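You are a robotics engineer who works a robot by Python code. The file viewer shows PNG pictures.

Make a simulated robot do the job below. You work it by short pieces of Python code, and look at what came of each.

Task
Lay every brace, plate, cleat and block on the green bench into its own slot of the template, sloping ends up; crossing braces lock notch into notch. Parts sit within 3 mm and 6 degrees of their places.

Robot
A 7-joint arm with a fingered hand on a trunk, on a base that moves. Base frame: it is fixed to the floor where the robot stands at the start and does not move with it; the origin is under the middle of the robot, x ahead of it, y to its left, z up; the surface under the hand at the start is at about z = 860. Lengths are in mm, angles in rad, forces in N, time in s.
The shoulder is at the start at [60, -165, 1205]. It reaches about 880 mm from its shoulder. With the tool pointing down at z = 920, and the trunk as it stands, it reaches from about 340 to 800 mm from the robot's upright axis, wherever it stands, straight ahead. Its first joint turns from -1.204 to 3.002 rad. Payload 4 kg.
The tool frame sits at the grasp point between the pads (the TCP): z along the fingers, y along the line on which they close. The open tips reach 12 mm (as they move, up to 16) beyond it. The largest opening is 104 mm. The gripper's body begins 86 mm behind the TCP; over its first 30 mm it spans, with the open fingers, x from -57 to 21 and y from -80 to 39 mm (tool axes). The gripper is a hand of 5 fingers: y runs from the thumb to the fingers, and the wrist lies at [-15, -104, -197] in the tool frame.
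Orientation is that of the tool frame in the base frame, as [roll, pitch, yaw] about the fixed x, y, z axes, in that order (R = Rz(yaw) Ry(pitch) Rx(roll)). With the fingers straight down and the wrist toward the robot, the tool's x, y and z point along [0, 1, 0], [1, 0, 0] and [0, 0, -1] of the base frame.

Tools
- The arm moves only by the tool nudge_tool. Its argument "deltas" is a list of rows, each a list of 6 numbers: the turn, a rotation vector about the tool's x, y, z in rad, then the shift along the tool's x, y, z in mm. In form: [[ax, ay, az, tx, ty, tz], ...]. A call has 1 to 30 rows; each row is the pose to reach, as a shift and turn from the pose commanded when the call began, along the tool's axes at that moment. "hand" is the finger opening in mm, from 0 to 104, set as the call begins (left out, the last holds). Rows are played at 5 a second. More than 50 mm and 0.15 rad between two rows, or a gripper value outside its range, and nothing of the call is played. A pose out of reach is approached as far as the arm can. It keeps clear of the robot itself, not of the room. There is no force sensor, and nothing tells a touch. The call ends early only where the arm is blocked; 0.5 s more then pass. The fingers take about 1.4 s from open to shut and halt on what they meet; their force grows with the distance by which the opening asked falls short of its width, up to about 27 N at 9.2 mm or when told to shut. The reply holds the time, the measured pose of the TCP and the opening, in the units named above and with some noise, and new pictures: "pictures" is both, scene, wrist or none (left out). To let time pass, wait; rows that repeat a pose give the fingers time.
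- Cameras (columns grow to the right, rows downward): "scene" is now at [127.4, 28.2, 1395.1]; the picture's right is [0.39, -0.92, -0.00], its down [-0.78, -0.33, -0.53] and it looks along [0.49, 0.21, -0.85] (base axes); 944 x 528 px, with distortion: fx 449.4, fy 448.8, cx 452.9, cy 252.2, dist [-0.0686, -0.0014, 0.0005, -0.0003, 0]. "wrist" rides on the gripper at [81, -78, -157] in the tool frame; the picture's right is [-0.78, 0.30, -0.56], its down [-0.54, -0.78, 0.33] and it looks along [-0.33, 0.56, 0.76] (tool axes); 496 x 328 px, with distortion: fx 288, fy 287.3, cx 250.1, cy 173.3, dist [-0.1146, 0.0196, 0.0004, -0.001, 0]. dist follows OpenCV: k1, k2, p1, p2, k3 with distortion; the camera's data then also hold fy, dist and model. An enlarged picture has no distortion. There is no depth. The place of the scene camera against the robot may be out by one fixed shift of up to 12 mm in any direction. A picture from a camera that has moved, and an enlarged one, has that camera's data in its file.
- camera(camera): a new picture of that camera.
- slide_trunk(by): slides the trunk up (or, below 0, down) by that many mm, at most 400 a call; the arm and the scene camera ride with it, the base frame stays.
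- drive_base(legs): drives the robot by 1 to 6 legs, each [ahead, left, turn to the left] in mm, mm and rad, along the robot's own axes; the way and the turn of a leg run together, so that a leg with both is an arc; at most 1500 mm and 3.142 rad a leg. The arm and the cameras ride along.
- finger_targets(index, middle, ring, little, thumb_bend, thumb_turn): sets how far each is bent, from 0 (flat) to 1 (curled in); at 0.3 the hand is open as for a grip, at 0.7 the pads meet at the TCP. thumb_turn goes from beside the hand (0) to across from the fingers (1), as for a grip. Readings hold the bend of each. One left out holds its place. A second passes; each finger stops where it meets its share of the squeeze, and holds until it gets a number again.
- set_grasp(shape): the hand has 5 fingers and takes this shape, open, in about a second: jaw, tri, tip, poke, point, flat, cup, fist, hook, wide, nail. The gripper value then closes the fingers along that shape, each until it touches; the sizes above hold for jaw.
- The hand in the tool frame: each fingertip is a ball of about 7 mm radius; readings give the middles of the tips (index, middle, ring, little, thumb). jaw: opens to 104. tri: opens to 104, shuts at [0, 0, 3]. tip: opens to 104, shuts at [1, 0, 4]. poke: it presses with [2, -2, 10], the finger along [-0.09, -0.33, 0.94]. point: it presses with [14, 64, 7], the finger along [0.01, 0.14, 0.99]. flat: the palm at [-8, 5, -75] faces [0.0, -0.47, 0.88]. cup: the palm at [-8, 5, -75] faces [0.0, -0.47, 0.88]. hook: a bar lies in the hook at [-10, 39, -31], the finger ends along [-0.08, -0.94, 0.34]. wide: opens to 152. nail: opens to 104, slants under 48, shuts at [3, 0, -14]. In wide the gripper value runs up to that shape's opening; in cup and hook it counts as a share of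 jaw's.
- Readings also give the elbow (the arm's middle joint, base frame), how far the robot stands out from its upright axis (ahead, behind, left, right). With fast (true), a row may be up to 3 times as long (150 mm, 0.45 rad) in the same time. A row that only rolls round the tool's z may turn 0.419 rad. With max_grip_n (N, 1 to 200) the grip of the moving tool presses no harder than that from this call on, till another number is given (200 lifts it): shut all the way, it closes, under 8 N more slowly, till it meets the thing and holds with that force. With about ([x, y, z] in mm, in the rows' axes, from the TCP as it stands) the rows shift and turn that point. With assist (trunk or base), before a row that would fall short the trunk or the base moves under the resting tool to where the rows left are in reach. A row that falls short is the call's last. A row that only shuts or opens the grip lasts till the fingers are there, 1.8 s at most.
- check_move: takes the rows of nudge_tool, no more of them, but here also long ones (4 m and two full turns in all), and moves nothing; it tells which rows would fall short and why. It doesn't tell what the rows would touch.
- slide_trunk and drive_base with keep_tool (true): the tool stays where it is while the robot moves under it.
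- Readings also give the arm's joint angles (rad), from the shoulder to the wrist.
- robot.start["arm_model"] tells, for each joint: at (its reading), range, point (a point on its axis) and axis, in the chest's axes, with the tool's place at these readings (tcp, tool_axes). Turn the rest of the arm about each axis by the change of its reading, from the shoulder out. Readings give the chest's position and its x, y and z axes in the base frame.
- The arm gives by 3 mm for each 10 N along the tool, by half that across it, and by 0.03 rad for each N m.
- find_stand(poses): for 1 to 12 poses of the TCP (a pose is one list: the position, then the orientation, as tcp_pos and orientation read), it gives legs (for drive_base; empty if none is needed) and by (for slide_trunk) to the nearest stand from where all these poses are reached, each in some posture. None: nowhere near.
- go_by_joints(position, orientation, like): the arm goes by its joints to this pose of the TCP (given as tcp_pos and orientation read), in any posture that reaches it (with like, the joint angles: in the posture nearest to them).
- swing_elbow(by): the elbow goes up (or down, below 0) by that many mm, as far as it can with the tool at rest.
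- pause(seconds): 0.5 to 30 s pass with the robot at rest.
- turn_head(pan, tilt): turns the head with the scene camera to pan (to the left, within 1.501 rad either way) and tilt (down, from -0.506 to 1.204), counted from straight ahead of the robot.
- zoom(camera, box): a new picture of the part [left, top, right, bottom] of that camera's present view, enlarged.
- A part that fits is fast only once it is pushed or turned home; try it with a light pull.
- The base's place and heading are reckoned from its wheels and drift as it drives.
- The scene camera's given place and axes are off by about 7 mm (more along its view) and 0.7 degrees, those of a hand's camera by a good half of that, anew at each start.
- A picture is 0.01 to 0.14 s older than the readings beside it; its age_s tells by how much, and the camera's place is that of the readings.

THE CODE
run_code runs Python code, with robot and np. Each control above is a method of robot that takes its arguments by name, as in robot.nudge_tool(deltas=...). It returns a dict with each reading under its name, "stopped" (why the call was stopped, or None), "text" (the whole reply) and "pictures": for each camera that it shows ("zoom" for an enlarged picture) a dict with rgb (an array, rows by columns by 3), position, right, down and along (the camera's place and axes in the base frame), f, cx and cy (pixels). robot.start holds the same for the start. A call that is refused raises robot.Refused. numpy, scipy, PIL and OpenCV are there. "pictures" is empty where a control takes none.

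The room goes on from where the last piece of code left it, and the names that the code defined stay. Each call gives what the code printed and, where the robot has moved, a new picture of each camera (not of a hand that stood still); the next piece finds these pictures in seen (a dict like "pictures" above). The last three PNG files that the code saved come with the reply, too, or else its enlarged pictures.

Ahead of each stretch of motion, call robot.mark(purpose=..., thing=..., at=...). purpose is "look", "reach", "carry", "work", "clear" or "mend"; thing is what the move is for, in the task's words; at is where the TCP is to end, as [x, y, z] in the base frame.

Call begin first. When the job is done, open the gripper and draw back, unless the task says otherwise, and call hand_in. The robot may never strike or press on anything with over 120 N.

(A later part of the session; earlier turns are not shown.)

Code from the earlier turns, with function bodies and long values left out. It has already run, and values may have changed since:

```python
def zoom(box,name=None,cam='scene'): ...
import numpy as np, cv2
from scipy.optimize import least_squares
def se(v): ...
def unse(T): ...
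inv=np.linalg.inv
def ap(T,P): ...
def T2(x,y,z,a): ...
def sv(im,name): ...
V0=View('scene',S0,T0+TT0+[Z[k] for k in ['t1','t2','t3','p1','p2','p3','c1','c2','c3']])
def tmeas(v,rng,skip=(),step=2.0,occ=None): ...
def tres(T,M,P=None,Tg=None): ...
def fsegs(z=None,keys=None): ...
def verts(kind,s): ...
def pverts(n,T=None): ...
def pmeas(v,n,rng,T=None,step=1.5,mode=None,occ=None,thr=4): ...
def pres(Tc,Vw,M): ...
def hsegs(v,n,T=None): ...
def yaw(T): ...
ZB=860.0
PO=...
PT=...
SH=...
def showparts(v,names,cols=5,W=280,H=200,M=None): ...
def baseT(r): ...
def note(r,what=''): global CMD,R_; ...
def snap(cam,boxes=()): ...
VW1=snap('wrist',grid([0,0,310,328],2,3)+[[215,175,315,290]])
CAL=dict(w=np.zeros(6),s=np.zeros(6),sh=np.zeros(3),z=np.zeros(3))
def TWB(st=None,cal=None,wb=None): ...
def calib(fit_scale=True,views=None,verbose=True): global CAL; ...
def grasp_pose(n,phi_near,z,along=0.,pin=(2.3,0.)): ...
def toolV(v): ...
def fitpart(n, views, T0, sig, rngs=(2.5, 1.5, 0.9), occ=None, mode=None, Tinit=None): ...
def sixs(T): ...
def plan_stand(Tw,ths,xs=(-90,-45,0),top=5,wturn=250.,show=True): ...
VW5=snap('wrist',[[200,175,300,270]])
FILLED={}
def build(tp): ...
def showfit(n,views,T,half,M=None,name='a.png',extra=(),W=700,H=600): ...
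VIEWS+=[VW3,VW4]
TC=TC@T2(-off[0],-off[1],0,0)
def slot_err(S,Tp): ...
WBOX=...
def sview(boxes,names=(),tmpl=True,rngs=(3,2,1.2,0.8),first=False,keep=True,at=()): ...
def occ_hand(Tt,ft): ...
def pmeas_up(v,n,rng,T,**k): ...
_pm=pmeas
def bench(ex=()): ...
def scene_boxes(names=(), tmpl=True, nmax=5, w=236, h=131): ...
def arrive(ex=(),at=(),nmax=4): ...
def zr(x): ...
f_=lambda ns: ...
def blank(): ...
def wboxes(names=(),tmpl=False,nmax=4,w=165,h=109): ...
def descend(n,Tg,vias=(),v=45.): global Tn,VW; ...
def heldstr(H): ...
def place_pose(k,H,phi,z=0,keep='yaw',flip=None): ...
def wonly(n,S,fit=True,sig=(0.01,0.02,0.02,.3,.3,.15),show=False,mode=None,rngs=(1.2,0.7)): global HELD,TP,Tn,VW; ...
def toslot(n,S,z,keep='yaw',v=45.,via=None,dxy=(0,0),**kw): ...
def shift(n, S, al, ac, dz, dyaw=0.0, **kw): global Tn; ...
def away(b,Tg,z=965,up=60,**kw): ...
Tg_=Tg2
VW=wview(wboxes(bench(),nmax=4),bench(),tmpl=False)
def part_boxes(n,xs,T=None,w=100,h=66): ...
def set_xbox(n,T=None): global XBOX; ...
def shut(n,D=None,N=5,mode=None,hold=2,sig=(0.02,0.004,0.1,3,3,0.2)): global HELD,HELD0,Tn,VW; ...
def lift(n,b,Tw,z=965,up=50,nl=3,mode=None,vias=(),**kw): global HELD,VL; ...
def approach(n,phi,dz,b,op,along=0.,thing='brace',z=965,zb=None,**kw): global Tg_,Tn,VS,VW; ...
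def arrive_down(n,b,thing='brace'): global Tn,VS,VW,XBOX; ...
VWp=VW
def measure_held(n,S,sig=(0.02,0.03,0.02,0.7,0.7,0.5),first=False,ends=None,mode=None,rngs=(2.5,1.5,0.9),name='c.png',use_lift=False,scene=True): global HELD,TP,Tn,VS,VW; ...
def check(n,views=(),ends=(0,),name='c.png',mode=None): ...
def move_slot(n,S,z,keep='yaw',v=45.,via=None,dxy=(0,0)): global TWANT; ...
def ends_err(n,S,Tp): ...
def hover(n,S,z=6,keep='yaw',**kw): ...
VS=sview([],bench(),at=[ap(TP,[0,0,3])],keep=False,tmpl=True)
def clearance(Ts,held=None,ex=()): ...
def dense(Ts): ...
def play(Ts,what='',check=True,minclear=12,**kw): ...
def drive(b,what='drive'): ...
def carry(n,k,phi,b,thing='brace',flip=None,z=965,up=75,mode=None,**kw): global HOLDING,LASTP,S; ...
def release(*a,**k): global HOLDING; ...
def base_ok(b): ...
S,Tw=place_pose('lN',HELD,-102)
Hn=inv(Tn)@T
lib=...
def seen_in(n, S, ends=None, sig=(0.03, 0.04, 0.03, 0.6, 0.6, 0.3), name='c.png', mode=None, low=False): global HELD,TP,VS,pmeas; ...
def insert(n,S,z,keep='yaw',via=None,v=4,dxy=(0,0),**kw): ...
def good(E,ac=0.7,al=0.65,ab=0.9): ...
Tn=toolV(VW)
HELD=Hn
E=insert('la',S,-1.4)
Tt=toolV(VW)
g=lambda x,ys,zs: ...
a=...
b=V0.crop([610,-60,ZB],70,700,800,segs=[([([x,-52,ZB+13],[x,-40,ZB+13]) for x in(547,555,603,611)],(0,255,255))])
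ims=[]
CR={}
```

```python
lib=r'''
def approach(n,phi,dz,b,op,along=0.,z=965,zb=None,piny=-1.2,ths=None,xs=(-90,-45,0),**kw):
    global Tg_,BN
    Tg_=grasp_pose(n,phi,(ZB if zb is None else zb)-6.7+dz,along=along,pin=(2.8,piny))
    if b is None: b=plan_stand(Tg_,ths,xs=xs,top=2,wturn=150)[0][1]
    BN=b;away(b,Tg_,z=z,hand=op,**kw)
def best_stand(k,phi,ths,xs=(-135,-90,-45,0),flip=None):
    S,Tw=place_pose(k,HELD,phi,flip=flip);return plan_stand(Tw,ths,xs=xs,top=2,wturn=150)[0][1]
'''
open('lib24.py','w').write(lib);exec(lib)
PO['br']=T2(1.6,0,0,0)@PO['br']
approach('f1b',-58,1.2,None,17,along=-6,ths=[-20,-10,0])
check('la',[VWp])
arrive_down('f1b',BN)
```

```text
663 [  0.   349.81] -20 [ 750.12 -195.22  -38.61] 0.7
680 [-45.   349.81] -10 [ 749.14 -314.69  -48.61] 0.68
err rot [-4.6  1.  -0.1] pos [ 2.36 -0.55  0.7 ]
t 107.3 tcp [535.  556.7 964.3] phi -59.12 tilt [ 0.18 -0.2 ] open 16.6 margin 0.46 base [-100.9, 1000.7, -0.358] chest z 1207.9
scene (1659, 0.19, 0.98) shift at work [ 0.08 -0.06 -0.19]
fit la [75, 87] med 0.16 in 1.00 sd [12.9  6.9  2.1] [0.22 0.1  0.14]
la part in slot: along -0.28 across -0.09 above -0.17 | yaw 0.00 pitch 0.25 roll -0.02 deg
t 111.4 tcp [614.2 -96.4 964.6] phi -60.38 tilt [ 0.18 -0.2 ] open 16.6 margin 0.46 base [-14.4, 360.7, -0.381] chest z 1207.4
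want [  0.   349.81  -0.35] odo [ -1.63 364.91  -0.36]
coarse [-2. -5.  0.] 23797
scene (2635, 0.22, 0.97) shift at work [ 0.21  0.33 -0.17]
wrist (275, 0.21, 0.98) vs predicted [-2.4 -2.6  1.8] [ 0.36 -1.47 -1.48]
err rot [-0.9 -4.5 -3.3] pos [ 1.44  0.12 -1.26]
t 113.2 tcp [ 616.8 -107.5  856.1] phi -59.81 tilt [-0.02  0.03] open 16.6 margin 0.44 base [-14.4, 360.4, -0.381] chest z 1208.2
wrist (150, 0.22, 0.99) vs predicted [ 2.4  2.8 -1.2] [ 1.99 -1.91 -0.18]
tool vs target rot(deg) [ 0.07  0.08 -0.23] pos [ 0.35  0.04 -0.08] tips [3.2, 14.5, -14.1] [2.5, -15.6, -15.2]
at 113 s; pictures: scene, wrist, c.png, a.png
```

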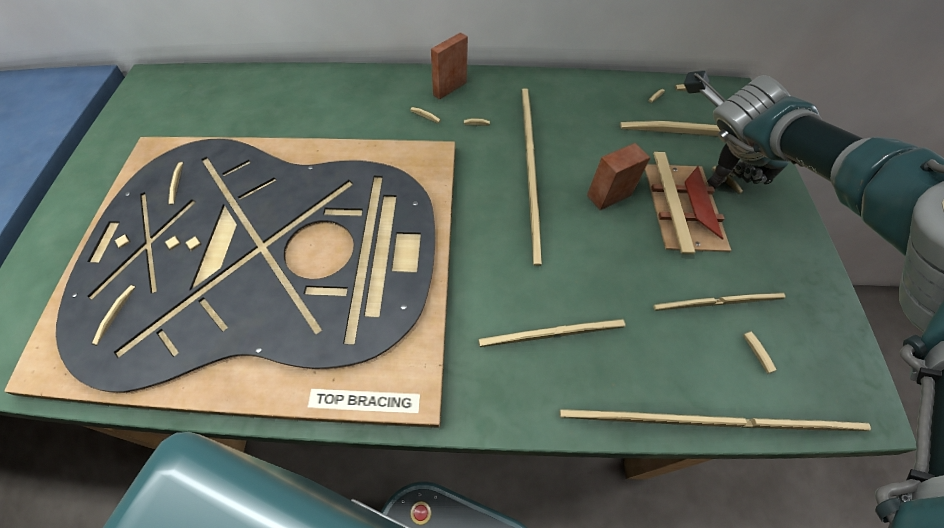

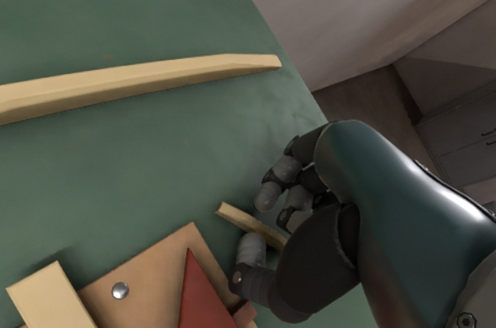

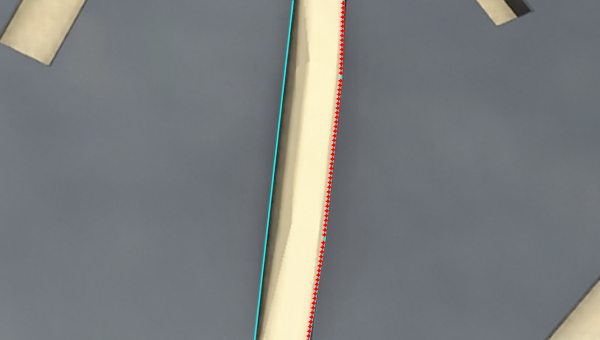

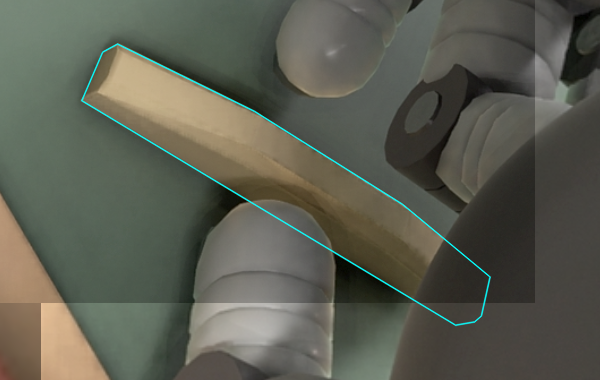

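```python
lib=r'''
CAL.setdefault('sb',np.zeros(3))
def predict(v,cal=None,wb=None):
    cal=cal or CAL;G=v.G.copy()
    if v.cam=='scene': G[:3,3]+=baseT(v.r)[:3,:3]@cal['sh']+cal['sb']
    return TWB(v.stand,cal,wb)@G@se(cal['w' if v.cam=='wrist' else 's'])
'''
src=open('lib7.py').read();src=src[src.index('def calib'):].replace("cal['sh']/7,","cal['sh']/7,cal['sb']/7,").replace("print('sh',CAL['sh'],","print('sh',CAL['sh'],CAL['sb'],").replace('vs[-14:]','vs[-5:]')
lib+=src
open('lib25.py','w').write(lib);exec(lib)
calib(fit_scale=False)
shut('f1b',hold=2)
bn=best_stand('f1N',-41,[-20,-10,0])
if carry('f1b','f1N',-41,bn):
    drive(bn);measure_held('f1b',S,first=True)
    E=hover('f1b',S,5)
```

```text
scale 1.0
w [1.9 3.6 2.3] [-0.8  -1.26  0.81]
s [ 4.9  0.7 -1.6] [-0.22 -1.69 -4.42]
sh [0.65 1.18 4.46] [-5.03 -0.03  4.46] z [-3.    0.25 -0.66]
wrist 50 9 [ 2.2 -1.9 -0.4] [-0.09  0.02  0.15]
scene 51 9 [ 0.4 -0.2  0.5] [-0.03  0.02  0.21]
scene 52 10 [ 0.1 -0.  -0.2] [-0.1   0.1   0.04]
wrist 52 10 [ 3.  -0.9  1.6] [ 0.66  0.52 -1.49]
wrist 53 10 [-4.   1.2 -1.4] [-0.5  -0.67 -0.14]
err rot [0. 0. 0.] pos [-0.84 -0.95  0.  ]
t 114.9 tcp [ 615.6 -107.1  856.1] phi -59.81 tilt [-0.02  0.03] open 2.9 margin 0.44 base [-14.4, 360.4, -0.381] chest z 1208.2
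wrist (123, 0.2, 0.98) vs predicted [-0.6 -0.1  0.3] [ 0.04 -0.46  0.09]
fit f1b [75] med 0.17 in 1.00 sd [13.6  4.   3. ] [0.12 0.12 0.2 ]
moved rot(deg) [-0.3  -0.01 -0.92] pos [-0.34 -0.27  0.03]
held pos [-3.25 -1.38 -4.89] yaw 1.05 pitch -0.05 roll 0.32 tips [3.7, 8.0, -13.9] [2.9, -11.4, -15.6]
324 [-45.   628.77] 0 [399.3   40.   -39.94] 0.41
335 [-90.   628.77] 0 [444.3   40.   -39.94] 0.43
place phi -39.93789603724896
err rot [0.6 4.  0.7] pos [0.03 1.55 0.5 ]
t 119.2 tcp [371.9 247.7 964.5] phi -61.81 tilt [0.19 0.14] open 2.9 margin 0.32 base [-14.4, 360.4, -0.381] chest z 1208.9
fit f1b [77] med 0.20 in 1.00 sd [16.2 25.6 13.3] [0.27 0.15 0.29]
held pos [-3.05 -1.54 -4.9 ] yaw 1.17 pitch 1.35 roll 0.22
tip gap 19.4
t 121.6 tcp [352.4 657.8 965.2] phi -40.95 tilt [0.12 0.2 ] open 2.6 margin 0.32 base [-48.4, 627.1, -0.021] chest z 1208.2
want [-45.   628.77   0.  ] odo [-42.87 627.15   0.  ]
coarse [-1. -1. -4.] 11415
scene (1164, 0.28, 0.93) shift at work [-1.38  0.68 -0.05]
wrist (1440, 0.5, 0.93) vs predicted [ 0.8 -2.9 -0.6] [-0.75  0.05 -0.02]
fit f1b [79, 66] med 0.31 in 1.00 sd [11.9 18.8  9.4] [0.21 0.1  0.2 ]
held pos [-3.79 -1.78 -4.51] yaw -1.78 pitch 3.31 roll 0.92
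part in slot: along -0.10 across 0.88 above 82.49 | yaw 2.85 pitch -3.19 roll -0.97 deg
err rot [3.4 1.  1.8] pos [-0.82  2.51  1.3 ]
t 123.3 tcp [353.1 655.9 886.4] phi -43.93 tilt [-0.03  0.27] open 2.5 margin 0.37 base [-48.5, 627.4, -0.021] chest z 1208.2
scene (1098, 0.21, 0.96) shift at work [-0.14 -0.02 -0.01]
wrist (1151, 0.54, 0.91) vs predicted [ 0.6 -1.8 -1.1] [-0.06  0.39  0.52]
fit f1b [46, 27] med 0.16 in 0.96 sd [9.4 9.9 5.1] [0.12 0.1  0.19]
held pos [-3.94 -1.72 -4.35] yaw -2.49 pitch 3.59 roll 0.93
part in slot: along 0.77 across 0.54 above 4.32 | yaw 0.71 pitch -3.47 roll -1.23 deg
   ends across 0.14 0.95  above 2.45 6.19  along 0.77
at 123 s; pictures: scene, wrist, a.png, b.png, c.png
```

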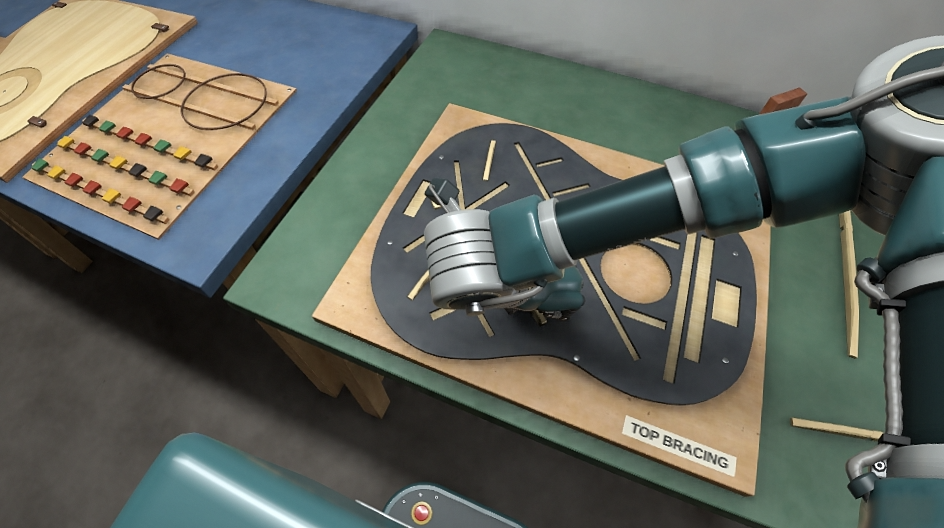

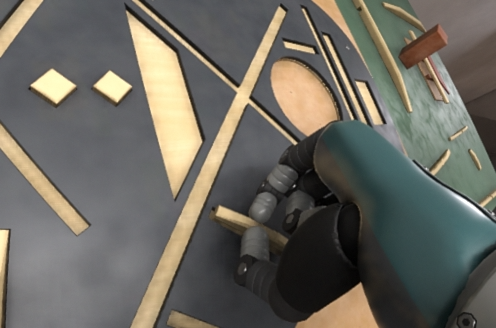

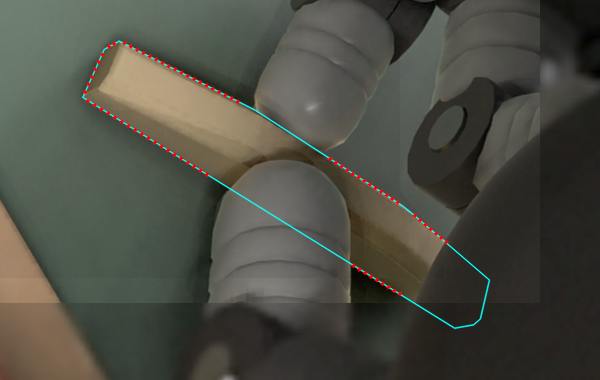

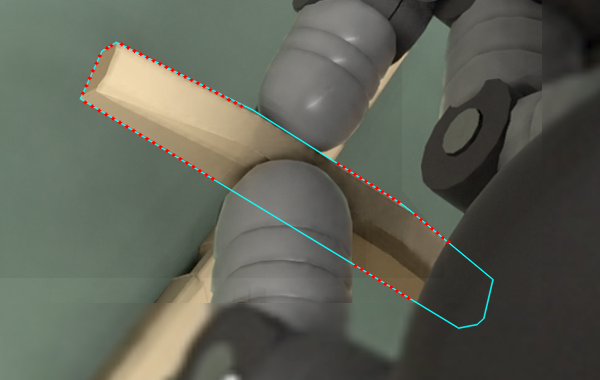

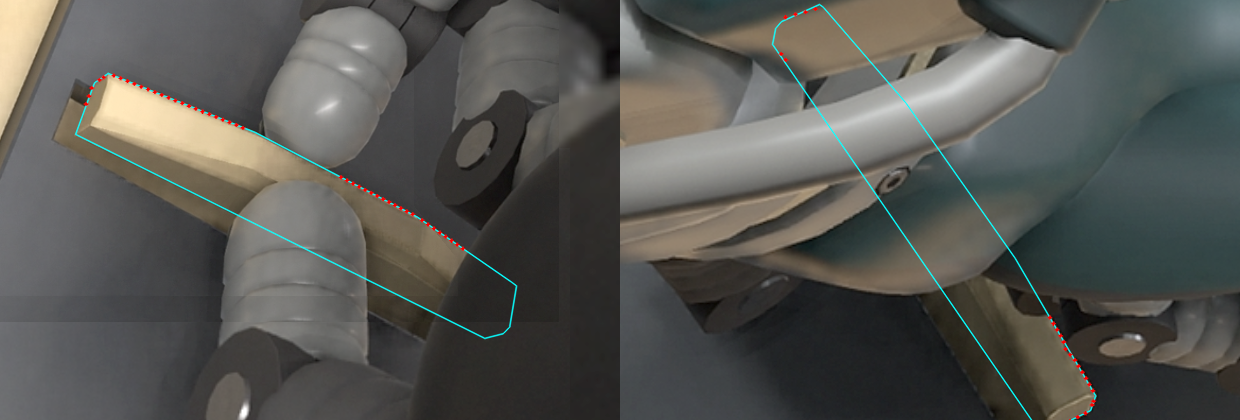

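```python
E=insert('f1b',S,-1.7)
if good(E): release('f1b','f1N',S,17)
```

```text
err rot [-2.2 -1.5 -5. ] pos [ 0.41  0.24 -1.22]
t 124.2 tcp [353.7 656.9 881.6] phi -44.39 tilt [ 0.07 -0.06] open 2.5 margin 0.36 base [-48.5, 627.4, -0.021] chest z 1208.2
wrist (1159, 0.56, 0.92) vs predicted [ 0.9 -1.8 -1. ] [ 0.53  0.7  -0.62]
rigid: part in slot: along -0.04 across 0.52 above -1.01 | yaw 0.15 pitch -3.66 roll -0.85 deg
track err [-3.9 -1.7 -3.4] [ 0.06  0.52 -0.69]
scene (1094, 0.22, 0.95) shift at work [-0.07  0.01 -0.12]
fit f1b [41, 18] med 0.19 in 0.97 sd [23.  22.9  9.4] [0.3  0.16 0.26]
held pos [-3.56 -1.89 -4.16] yaw -1.25 pitch -1.22 roll 0.45
seen part in slot: along -0.43 across 0.37 above -1.21 | yaw -1.03 pitch 1.13 roll -0.19 deg
   ends across 0.93 -0.19  above -0.60 -1.82  along -0.43
at 124 s; pictures: scene, wrist, c.png
```

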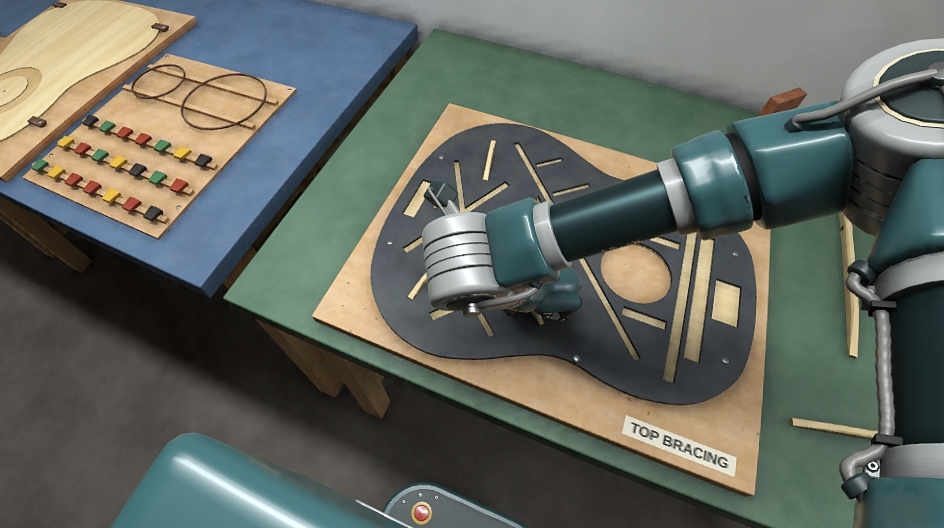

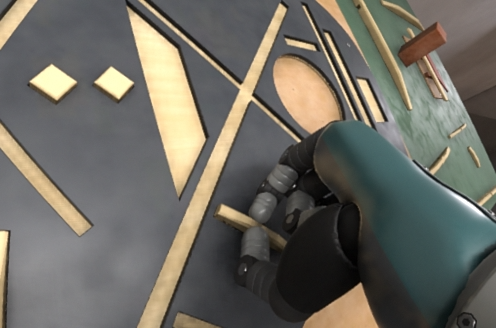

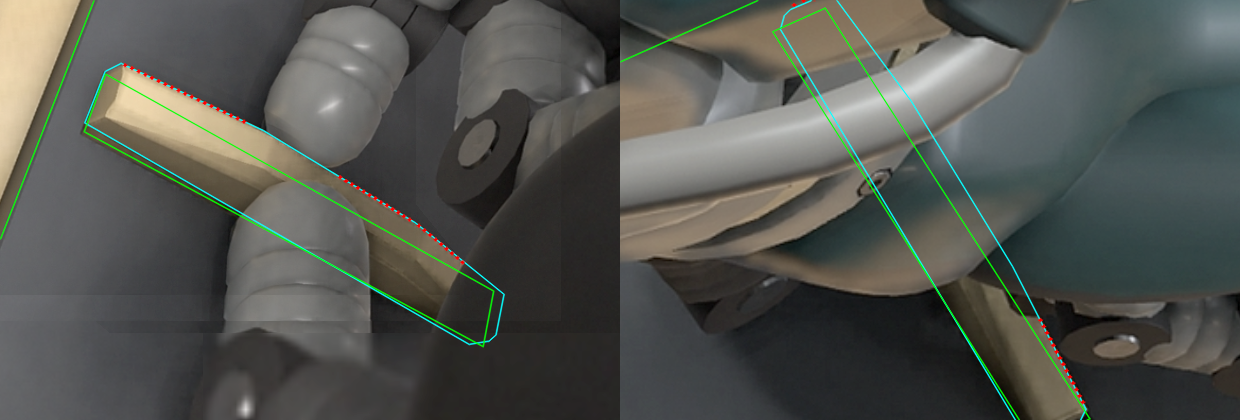

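```python
shift('f1b',S,0.3,-0.8,-0.1,dyaw=0.5,fit=False);E=seen_in('f1b',S)
if good(E,ac=0.75): release('f1b','f1N',S,17)
```

```text
err rot [ 0.  -0.   8.7] pos [ 0.26 -0.66  0.2 ]
t 124.6 tcp [352.6 657.9 881.3] phi -44.39 tilt [ 0.07 -0.06] open 2.5 margin 0.36 base [-48.5, 627.4, -0.021] chest z 1208.2
wrist (1159, 0.56, 0.92) vs predicted [-1.2  0.1 -0.2] [ 0.98  0.93 -0.73]
rigid: part in slot: along -0.43 across -0.40 above -1.33 | yaw -1.01 pitch 1.16 roll -0.17 deg
scene (1088, 0.22, 0.96) shift at work [-0.14 -0.03 -0.02]
fit f1b [39, 19] med 0.11 in 0.98 sd [23.2 24.8  9.9] [0.26 0.15 0.26]
held pos [-3.67 -1.77 -4.05] yaw -1.59 pitch -2.30 roll -0.18
seen part in slot: along -0.31 across -0.29 above -1.44 | yaw -0.69 pitch 2.21 roll 0.49 deg
   ends across 0.07 -0.66  above -0.25 -2.64  along -0.31
err rot [-0.  0.  0.] pos [ 0.22 -0.35  0.3 ]
t 126.1 tcp [352.5 658.3 881. ] phi -44.39 tilt [ 0.07 -0.06] open 17.1 margin 0.36 base [-48.5, 627.4, -0.021] chest z 1208.2
wrist (1130, 0.57, 0.92) vs predicted [-1.1  0.1 -0.2] [ 1.01  0.86 -0.75]
fit f1b [49] med 0.19 in 1.00 sd [23.8 10.5  4.4] [0.24 0.23 0.51]
f1b part in slot: along 0.03 across -0.07 above -0.74 | yaw 0.05 pitch -0.49 roll 0.81 deg
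at 126 s; pictures: scene, wrist, c.png, b.png
```

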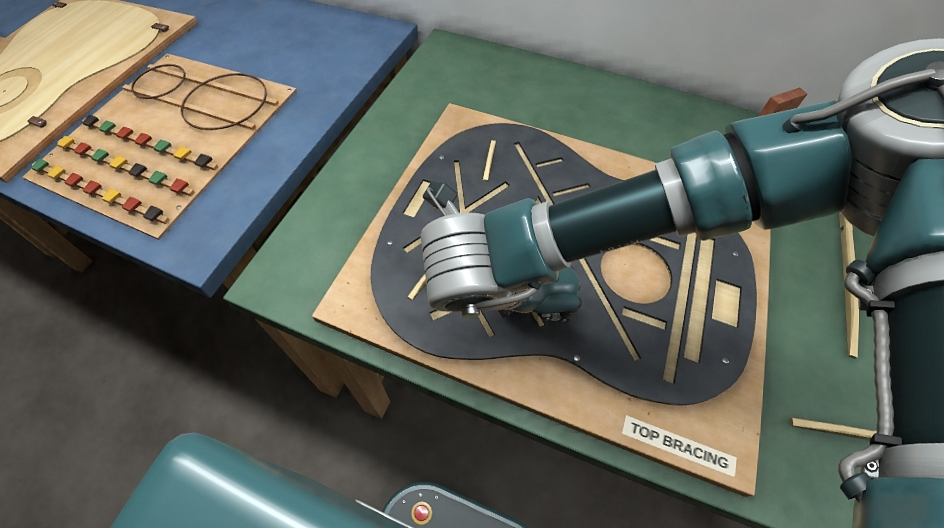

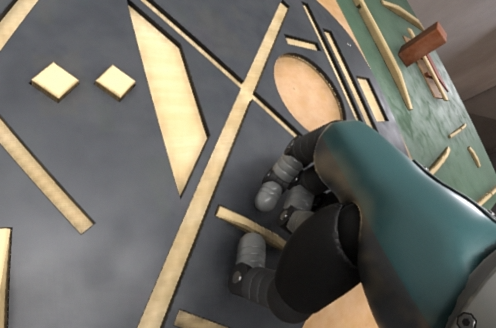

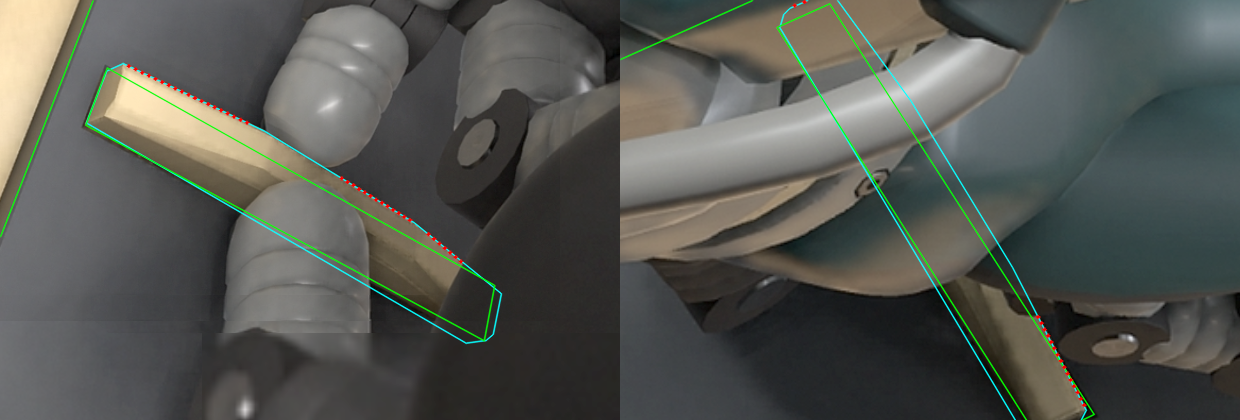

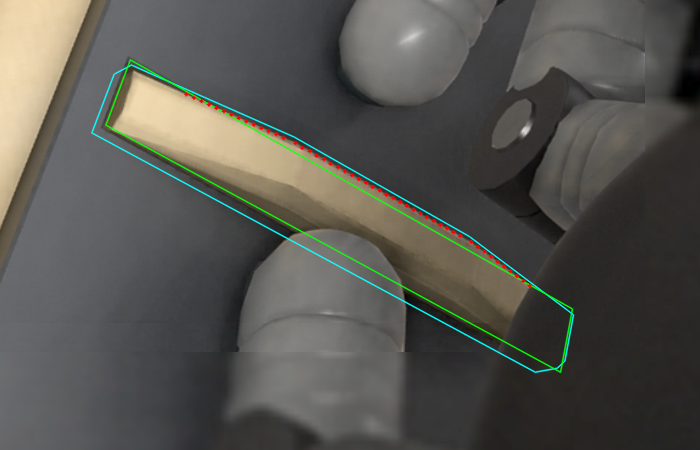

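```python
approach('shb',-71,0.3,None,23,ths=[-10,0],xs=(-135,-90,-45),piny=0)
check('f1b',[VWp])
arrive_down('shb',BN)
```

```text
327 [-90.   330.74] -10 [ 482.44 -300.79  -60.8 ] 0.44
337 [-135.    330.74] -10 [ 526.76 -292.98  -60.8 ] 0.5
err rot [-2.6 -2.  -7.4] pos [ 1.41 -0.56 -1.4 ]
t 129.0 tcp [428.5 317.7 966.4] phi -61.58 tilt [-0.03 -0.19] open 22.9 margin 0.37 base [-48.5, 627.4, -0.021] chest z 1206.1
scene (1890, 0.2, 0.96) shift at work [-0.07 -0.   -0.01]
fit f1b [50, 62] med 0.12 in 1.00 sd [18.6 13.1  5.1] [0.21 0.16 0.3 ]
f1b part in slot: along 0.07 across -0.21 above -0.42 | yaw -0.07 pitch -0.49 roll 1.05 deg
t 131.9 tcp [317.3 -57.9 965.3] phi -72.12 tilt [-0.08 -0.12] open 22.9 margin 0.37 base [-94.6, 338.3, -0.205] chest z 1207.2
want [-90.   330.74  -0.17] odo [-85.98 338.35  -0.18]
coarse [-2.  2.  3.] 21959
scene (2542, 0.25, 0.97) shift at work [ 0.31 -0.1   0.02]
wrist (191, 0.27, 0.98) vs predicted [ 1.5 -6.5 -2.3] [ 0.74  1.45 -0.31]
err rot [ 1.6 -2.8 -4. ] pos [ 1.46 -2.18 -0.07]
t 133.6 tcp [315.7 -58.9 856. ] phi -72.12 tilt [0.17 0.02] open 22.9 margin 0.35 base [-94.7, 338.1, -0.205] chest z 1207.7
wrist (152, 0.58, 0.84) vs predicted [ 22.1 -16.4  -2. ] [-0.02 -2.8  -4.65]
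tool vs target rot(deg) [ 1.22 -0.68 -0.33] pos [ 1.   -2.53 -6.42] tips [4.0, 18.6, -13.8] [2.9, -18.8, -15.3]
at 134 s; pictures: scene, wrist, c.png, a.png
```

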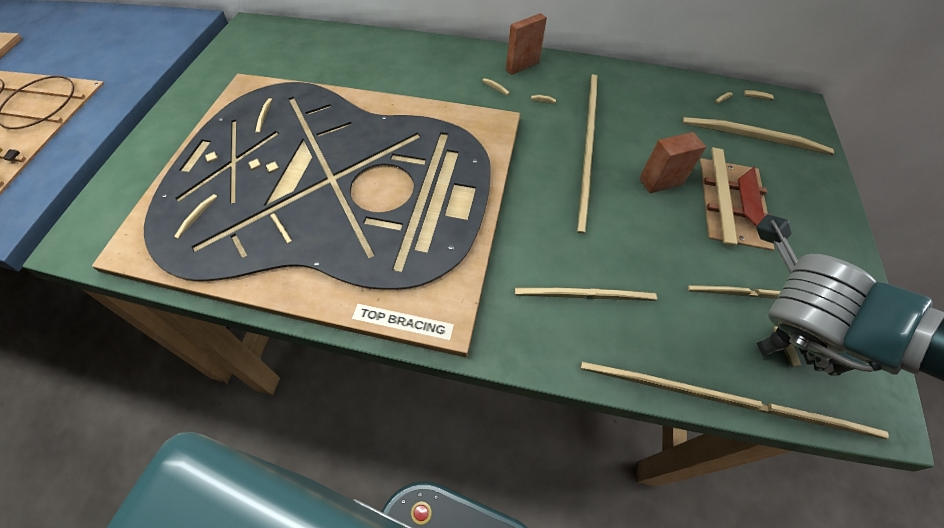

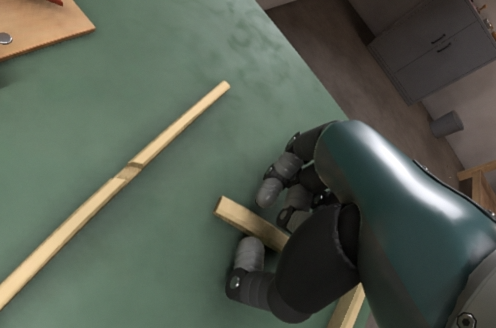

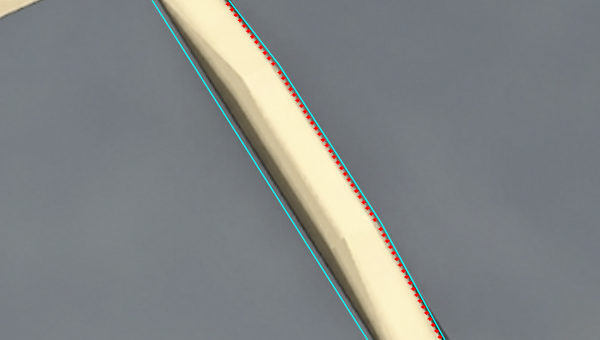

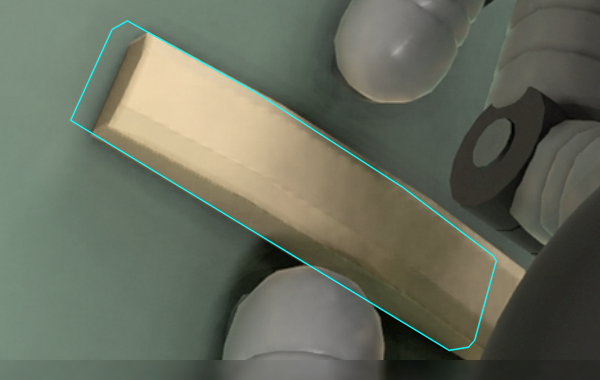

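```python
lib=r'''
def locate_w(v,names=(),tmpl=True,rngs=(3,2,1.2,0.8),occ=None,sig=(0.003,1.0)):
    Tp=predict(v)@inv(TC);Tt=Tp.copy()
    for rng in rngs:
        v.T=Tt@TC
        MT=tmeas(v,rng,FILLED,step=3.0,occ=occ) if tmpl else None
        if MT is not None and len(MT['xy'])<5: MT=None
        MP={n:pmeas(v,n,rng,step=2.0,occ=occ) for n in names};VP={n:pverts(n) for n in names};Tb=Tt.copy();fs=max(1.5,rng*2.5) if rng>1.2 else 1.2
        def res(x):
            T=Tb@se(x)@TC;r=[pres(T,VP[n],MP[n])*0.7 for n in names]
            if MT is not None: r.append(tres(T,MT))
            return np.concatenate(r+[np.zeros(0)])
        def full(x):
            r=res(x);d=unse(inv(Tp)@Tb@se(x));return np.r_[0.4*np.sign(r)*fs*np.sqrt(np.log1p((r/fs)**2)),d[:3]/sig[0],d[3:]/sig[1]]
        r=least_squares(full,np.zeros(6),x_scale=[.002]*3+[1]*3);Tt=Tb@se(r.x);rr=res(r.x)
    v.T=Tt@TC;v.MT,v.MP=MT,MP;v.sd=np.sqrt(np.diag(inv(r.jac.T@r.jac)))
    return (len(rr),round(float(np.median(abs(rr))),2) if len(rr) else None,round(float((abs(rr)<2).mean()),2) if len(rr) else None)
def wview(boxes=WBOX,names=(),tmpl=True,rngs=(3,2,1.2,0.8),keep=True):
    v=snap('wrist',boxes);v.T=predict(v);Tp=v.T.copy();oc=occ_hand(toolV(v),R_['fingertips'])
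    q=locate_w(v,names,tmpl=tmpl,rngs=rngs,occ=oc);d=unse(inv(Tp@inv(TC))@toolV(v))
    print('wrist',q,'vs predicted',(d[:3]*1000).round(1),d[3:],'sd',v.sd[3:])
    if keep and v.sd[3:].max()<0.35: VIEWS.append(v)
    return v
'''
open('lib26.py','w').write(lib);exec(lib)
VIEWS=[v for v in VIEWS if v is not VW];VWu=VIEWS[-1];print(VWu.cam,VWu.k)
for b in [[0,200,165,309],[80,70,245,179]]: VW.add(zoom(b,cam='wrist'))
print(locate_w(VW,['xl','XL'],tmpl=False,occ=occ_hand(predict(VW)@inv(TC),R_['fingertips'])),VW.sd[3:]);Tn=toolV(VW)
print(sixs(inv(predict(VW)@inv(TC))@Tn),'| vs target',sixs(inv(Tg_)@Tn))
VS=sview(scene_boxes(bench(),nmax=2),bench(),at=[PO['shb'][:3,3],PO['xl'][:3,3]])
sv(np.vstack([showparts(VW,['shb','xl'],cols=2,W=600,H=380),showparts(VS,['shb','xl'],cols=2,W=600,H=380)]),'a.png')
```

```text
wrist 62
(140, 0.39, 0.75) [0.22 0.93 0.85]
rot(deg) [ 0.04 -0.05  0.01] pos [-0.13 -0.4  -0.83] | vs target rot(deg) [-0.    0.22 -0.2 ] pos [ 0.91 -0.13 -2.6 ]
scene (2496, 0.37, 0.94) shift at work [ 0.04 -0.07 -0.02]
at 134 s; pictures: a.png
```

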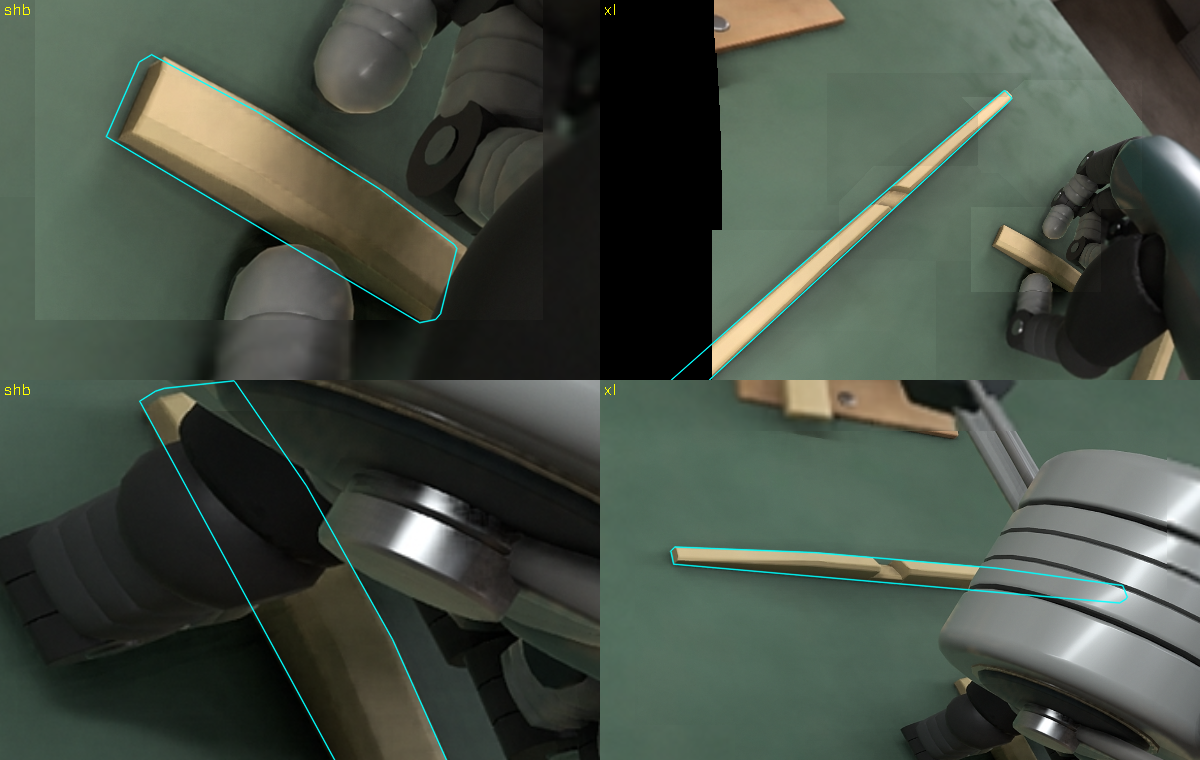

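```python
lib=r'''
def refit(n,views,rngs=(2,1.2,0.8),shape=True,ssig=None,mode=None):
    k=PT[n];s0=np.array(SH[k][1],float);ss=np.maximum(s0*0.01,0.3) if ssig is None else np.array(ssig,float)
    for rng in rngs:
        Ms=[pmeas(v,n,rng,step=1.5,mode=mode) for v in views];Tb=PO[n].copy()
        def res(x):
            Vw=ap(Tb@T2(x[0],x[1],0,x[2]),verts(SH[k][0],x[3:]));r=np.concatenate([pres(v.T,Vw,M) for v,M in zip(views,Ms)])
            return np.r_[0.4*np.sign(r)*1.5*np.sqrt(np.log1p((r/1.5)**2)),(x[3:]-s0)/(ss if shape else 1e-4)]
        r=least_squares(res,np.r_[0,0,0,SH[k][1]],x_scale='jac');PO[n]=Tb@T2(r.x[0],r.x[1],0,r.x[2]);SH[k][1]=r.x[3:]
    print(n,PO[n][:2,3],np.degrees(yaw(PO[n])).round(2),SH[k][1],sum(len(M['i']) for M in Ms),'med',(np.median(abs(r.fun))/0.4).round(2))
'''
open('lib27.py','w').write(lib);exec(lib)
sc=[v for v in VIEWS if v.cam=='scene' and v.stand%2==0 and len(v.tiles)>4];print([(v.k,len(v.tiles)) for v in sc])
wr=[v for v in VIEWS if v.cam=='wrist' and v.stand==4]
for n in ['xl','xu','XL','XU','tr']: refit(n,sc)
for n in ['shb','sha','f2a','f2b','f1a','tail']: refit(n,sc,shape=n=='tail')
print(locate_w(VW,['xl','XL','shb'],tmpl=False,occ=occ_hand(predict(VW)@inv(TC),R_['fingertips'])),VW.sd[3:]);Tn=toolV(VW)
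print(sixs(inv(predict(VW)@inv(TC))@Tn),'| vs target',sixs(inv(Tg_)@Tn))
sv(showparts(VW,['shb','xl'],cols=2,W=600,H=380),'a.png')
```

```text
[(0, 56), (4, 8), (13, 9), (23, 5), (33, 5), (43, 5), (52, 5), (62, 5), (63, 5)]
xl [407.48 -15.09] -82.82 [194.68   6.95  11.95   4.98  58.41   1.48   2.5 ] 1382 med 0.66
xu [353.76 223.64] -79.73 [194.68   9.36  11.87   5.12  58.94   1.89   2.42] 1419 med 0.58
XL [244.52  27.55] 88.01 [389.45   8.4   14.75   5.    70.18   1.79   3.08] 1475 med 0.29
XU [652.14 237.69] 179.92 [389.53  11.    14.85   4.94  70.04   2.14   3.16] 1766 med 0.22
tr [750.72 -68.82] -92.19 [275.79  12.92  15.89   4.56  69.72   2.46   3.44] 1761 med 0.18
shb [335.02 -48.54] -160.86 [55.81 12.07  7.19  4.5  16.66  1.28  1.34] 674 med 0.29
sha [874.81 -89.44] -88.22 [55.81 12.07  7.19  4.5  16.66  1.28  1.34] 720 med 0.22
f2a [749.3  328.05] -90.88 [45.96  6.87 10.04  5.06 13.87  1.33  1.8 ] 552 med 0.84
f2b [844.82 -16.25] -44.19 [45.96  6.87 10.04  5.06 13.87  1.33  1.8 ] 449 med 0.29
f1a [766.15 421.47] -120.59 [61.89  7.06 10.05  4.93 18.63  1.44  2.27] 647 med 0.49
tail [845.67 380.93] -43.04 [71.41 18.61 97.73] 1942 med 0.65
(185, 0.42, 0.74) [0.06 0.27 0.48]
rot(deg) [-0.   -0.04 -0.02] pos [ 0.47 -0.46  0.23] | vs target rot(deg) [-0.05  0.23 -0.23] pos [ 1.52 -0.19 -1.54]
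at 134 s; pictures: a.png
```

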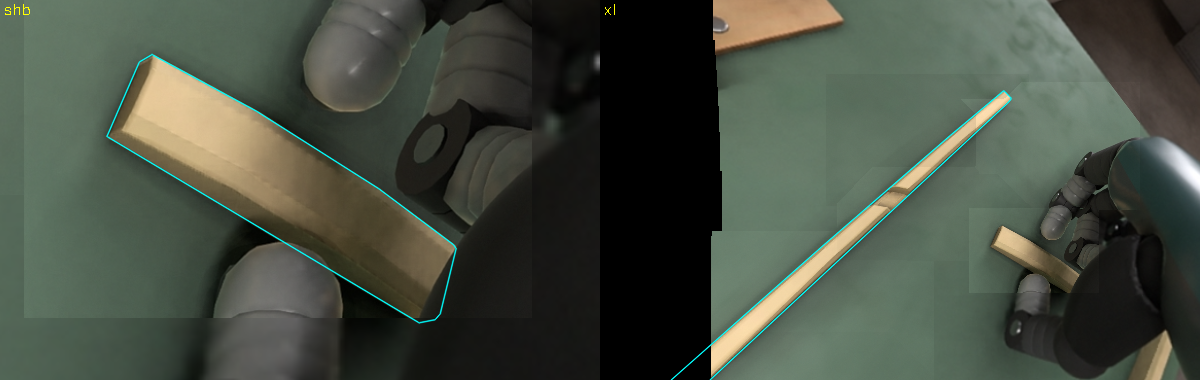

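```python
shut('shb',T2(-1.2,0,1.4,0),hold=2)
bn=best_stand('shN',0,[-10,0,10])
if carry('shb','shN',0,bn):
    drive(bn);measure_held('shb',S,first=True)
    E=hover('shb',S,5)
```

```text
err rot [-0. -0. -0.] pos [-0.19 -0.55 -2.7 ]
t 134.5 tcp [314.2 -58.8 857.3] phi -72.12 tilt [0.17 0.02] open 9.2 margin 0.38 base [-94.7, 338.1, -0.205] chest z 1206.9
wrist (134, 0.43, 0.66) vs predicted [ 0.2 -0.5  0.4] [-0.09  0.   -1.1 ] sd [0.23 0.96 0.9 ]
fit shb [96] med 0.95 in 0.88 sd [18.1  3.8  3. ] [0.1  0.11 0.19]
moved rot(deg) [0.68 0.03 0.55] pos [ 0.8  -0.83  0.12]
held pos [ 1.66  0.2  -3.77] yaw -0.28 pitch 0.23 roll -0.64 tips [4.0, 10.0, -12.7] [3.0, -13.7, -15.4]
52 [-90.   362.48] 0 [481.7  160.    -0.28] 0.42
78 [-90.   362.48] 10 [502.17  73.92 -10.28] 0.56
place phi -0.2793065872668942
err rot [-1.6 -1.  -2.1] pos [-1.94  0.94  2.7 ]
t 139.0 tcp [410.  394.6 962.3] phi -11.91 tilt [ 0.08 -0.07] open 6.6 margin 0.44 base [-94.7, 338.1, -0.205] chest z 1205.5
fit shb [77] med 0.51 in 0.88 sd [27.8 15.2  6.4] [0.15 0.13 0.29]
held pos [ 1.64 -1.19 -3.6 ] yaw -3.55 pitch 7.53 roll -1.06
tip gap 22.1
t 140.6 tcp [387.4 511.3 962.4] phi -1.48 tilt [0.04 0.06] open 5.4 margin 0.44 base [-97.4, 358.5, -0.017] chest z 1206.0
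want [-90.   362.48   0.  ] odo [-90.56 357.69   0.01]
coarse [ 1. -2. -3.] 14843
scene (1647, 0.34, 0.96) shift at work [-0.38  0.67 -0.17]
wrist (1048, 0.39, 0.97) vs predicted [ 1.6 -2.1 -0.8] [-0.08 -0.17  0.18] sd [0.05 0.03 0.05]
fit shb [57, 8] med 0.31 in 0.72 sd [19.6 23.6  8.5] [0.38 0.16 0.43]
held pos [ 2.14 -1.71 -3.61] yaw -6.57 pitch 9.42 roll -1.27
part in slot: along -0.69 across -3.30 above 79.31 | yaw 6.35 pitch -9.65 roll 0.81 deg
err rot [ 1.  -1.5 -4.9] pos [0.33 0.61 1.78]
t 142.0 tcp [391.  510.9 886.3] phi -7.55 tilt [-0.13  0.13] open 5.4 margin 0.38 base [-97.4, 358.7, -0.017] chest z 1206.0
scene (1409, 0.27, 0.95) shift at work [-0.06 -0.04 -0.12]
wrist (949, 0.38, 0.95) vs predicted [ 0.6  1.1 -1. ] [-1.04  0.3  -0.63] sd [0.03 0.04 0.07]
fit shb [64, 22] med 0.47 in 0.94 sd [ 9.8 11.4  5.4] [0.13 0.14 0.29]
held pos [ 1.16 -1.6  -3.82] yaw -7.04 pitch 9.31 roll -1.15
part in slot: along 0.95 across -0.27 above 5.16 | yaw 0.82 pitch -9.42 roll 0.03 deg
   ends across -0.67 0.13  above 0.60 9.73  along 0.95
at 142 s; pictures: scene, wrist, a.png, b.png, c.png
```

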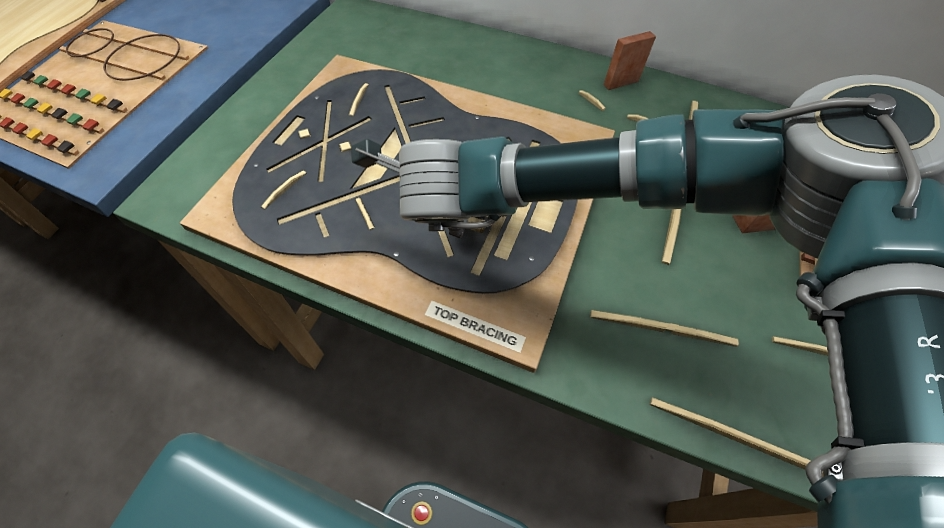

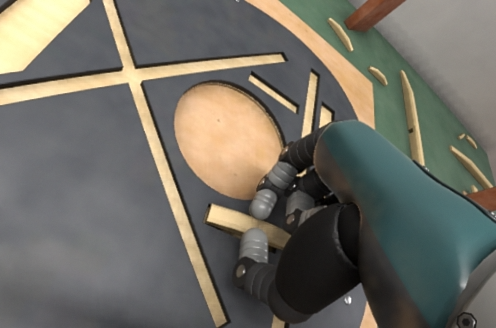

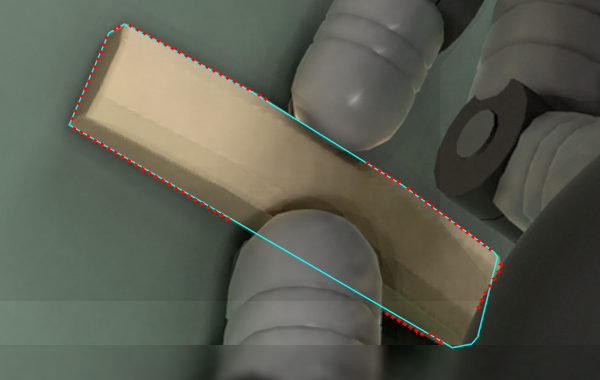

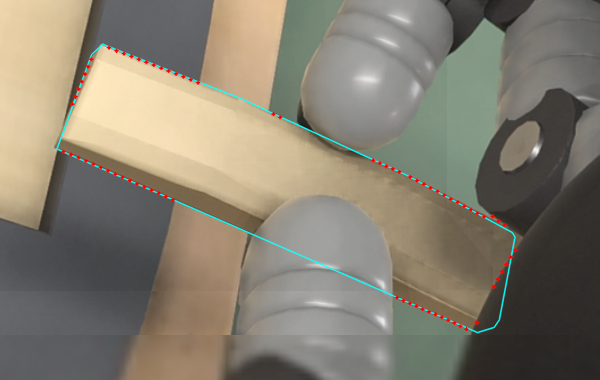

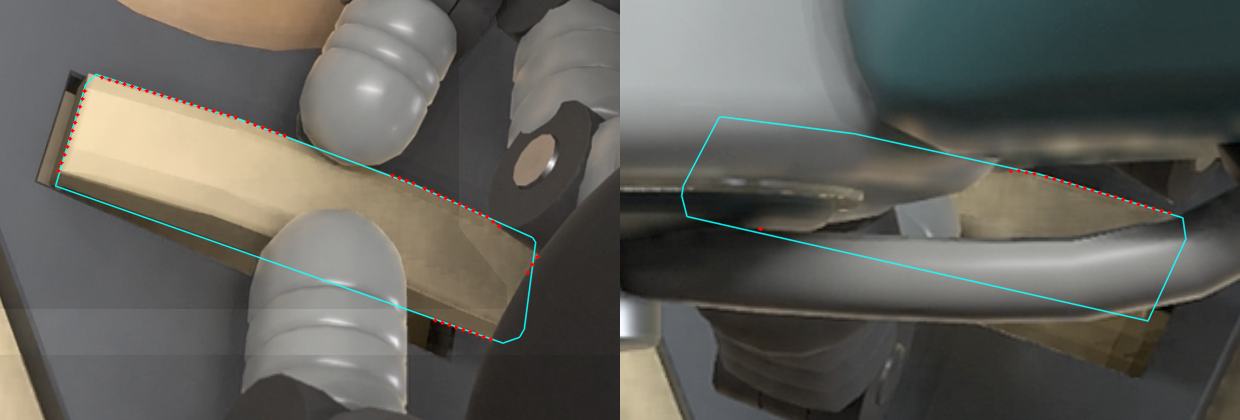

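```python
def wire(n,T):
    kind,s=SH[PT[n]];out=[]
    if kind=='brace':
        L,W,h,he,ls,cw,chh=s;rings=[]
        for x,H in [(-L/2,he),(-L/2+ls,h),(L/2-ls,h),(L/2,he)]:
            c=chh*H/h;w=W/2-cw*H/h;rings.append(ap(T,[(x,-W/2,0),(x,-W/2,H-c),(x,-w,H),(x,w,H),(x,W/2,H-c),(x,W/2,0)]))
        for a,b in zip(rings,rings[1:]): out+=list(zip(a,b))
        for r in (rings[0],rings[-1]): out+=list(zip(r,np.roll(r,-1,0)))
    return out
VW.add(zoom([195,190,278,245],cam='wrist'));VW.add(zoom([235,205,318,260],cam='wrist'))
a=VW.crop(ap(TP,[0,0,3]),32,1100,560);b=VW.crop(ap(TP,[0,0,3]),32,1100,560,segs=[(wire('shb',TP),(0,255,255))])
sv((255*(np.vstack([a,b])/255.)**0.55).astype(np.uint8),'a.png');print(R_['fingertips'])
```

```text
[[4.1, 8.6, -13.7], [-8.1, -3.2, -56.9], [-24.5, -4.8, -64.0], [-37.5, -6.4, -69.0], [2.0, -12.8, -15.2]]
at 142 s; pictures: a.png
```

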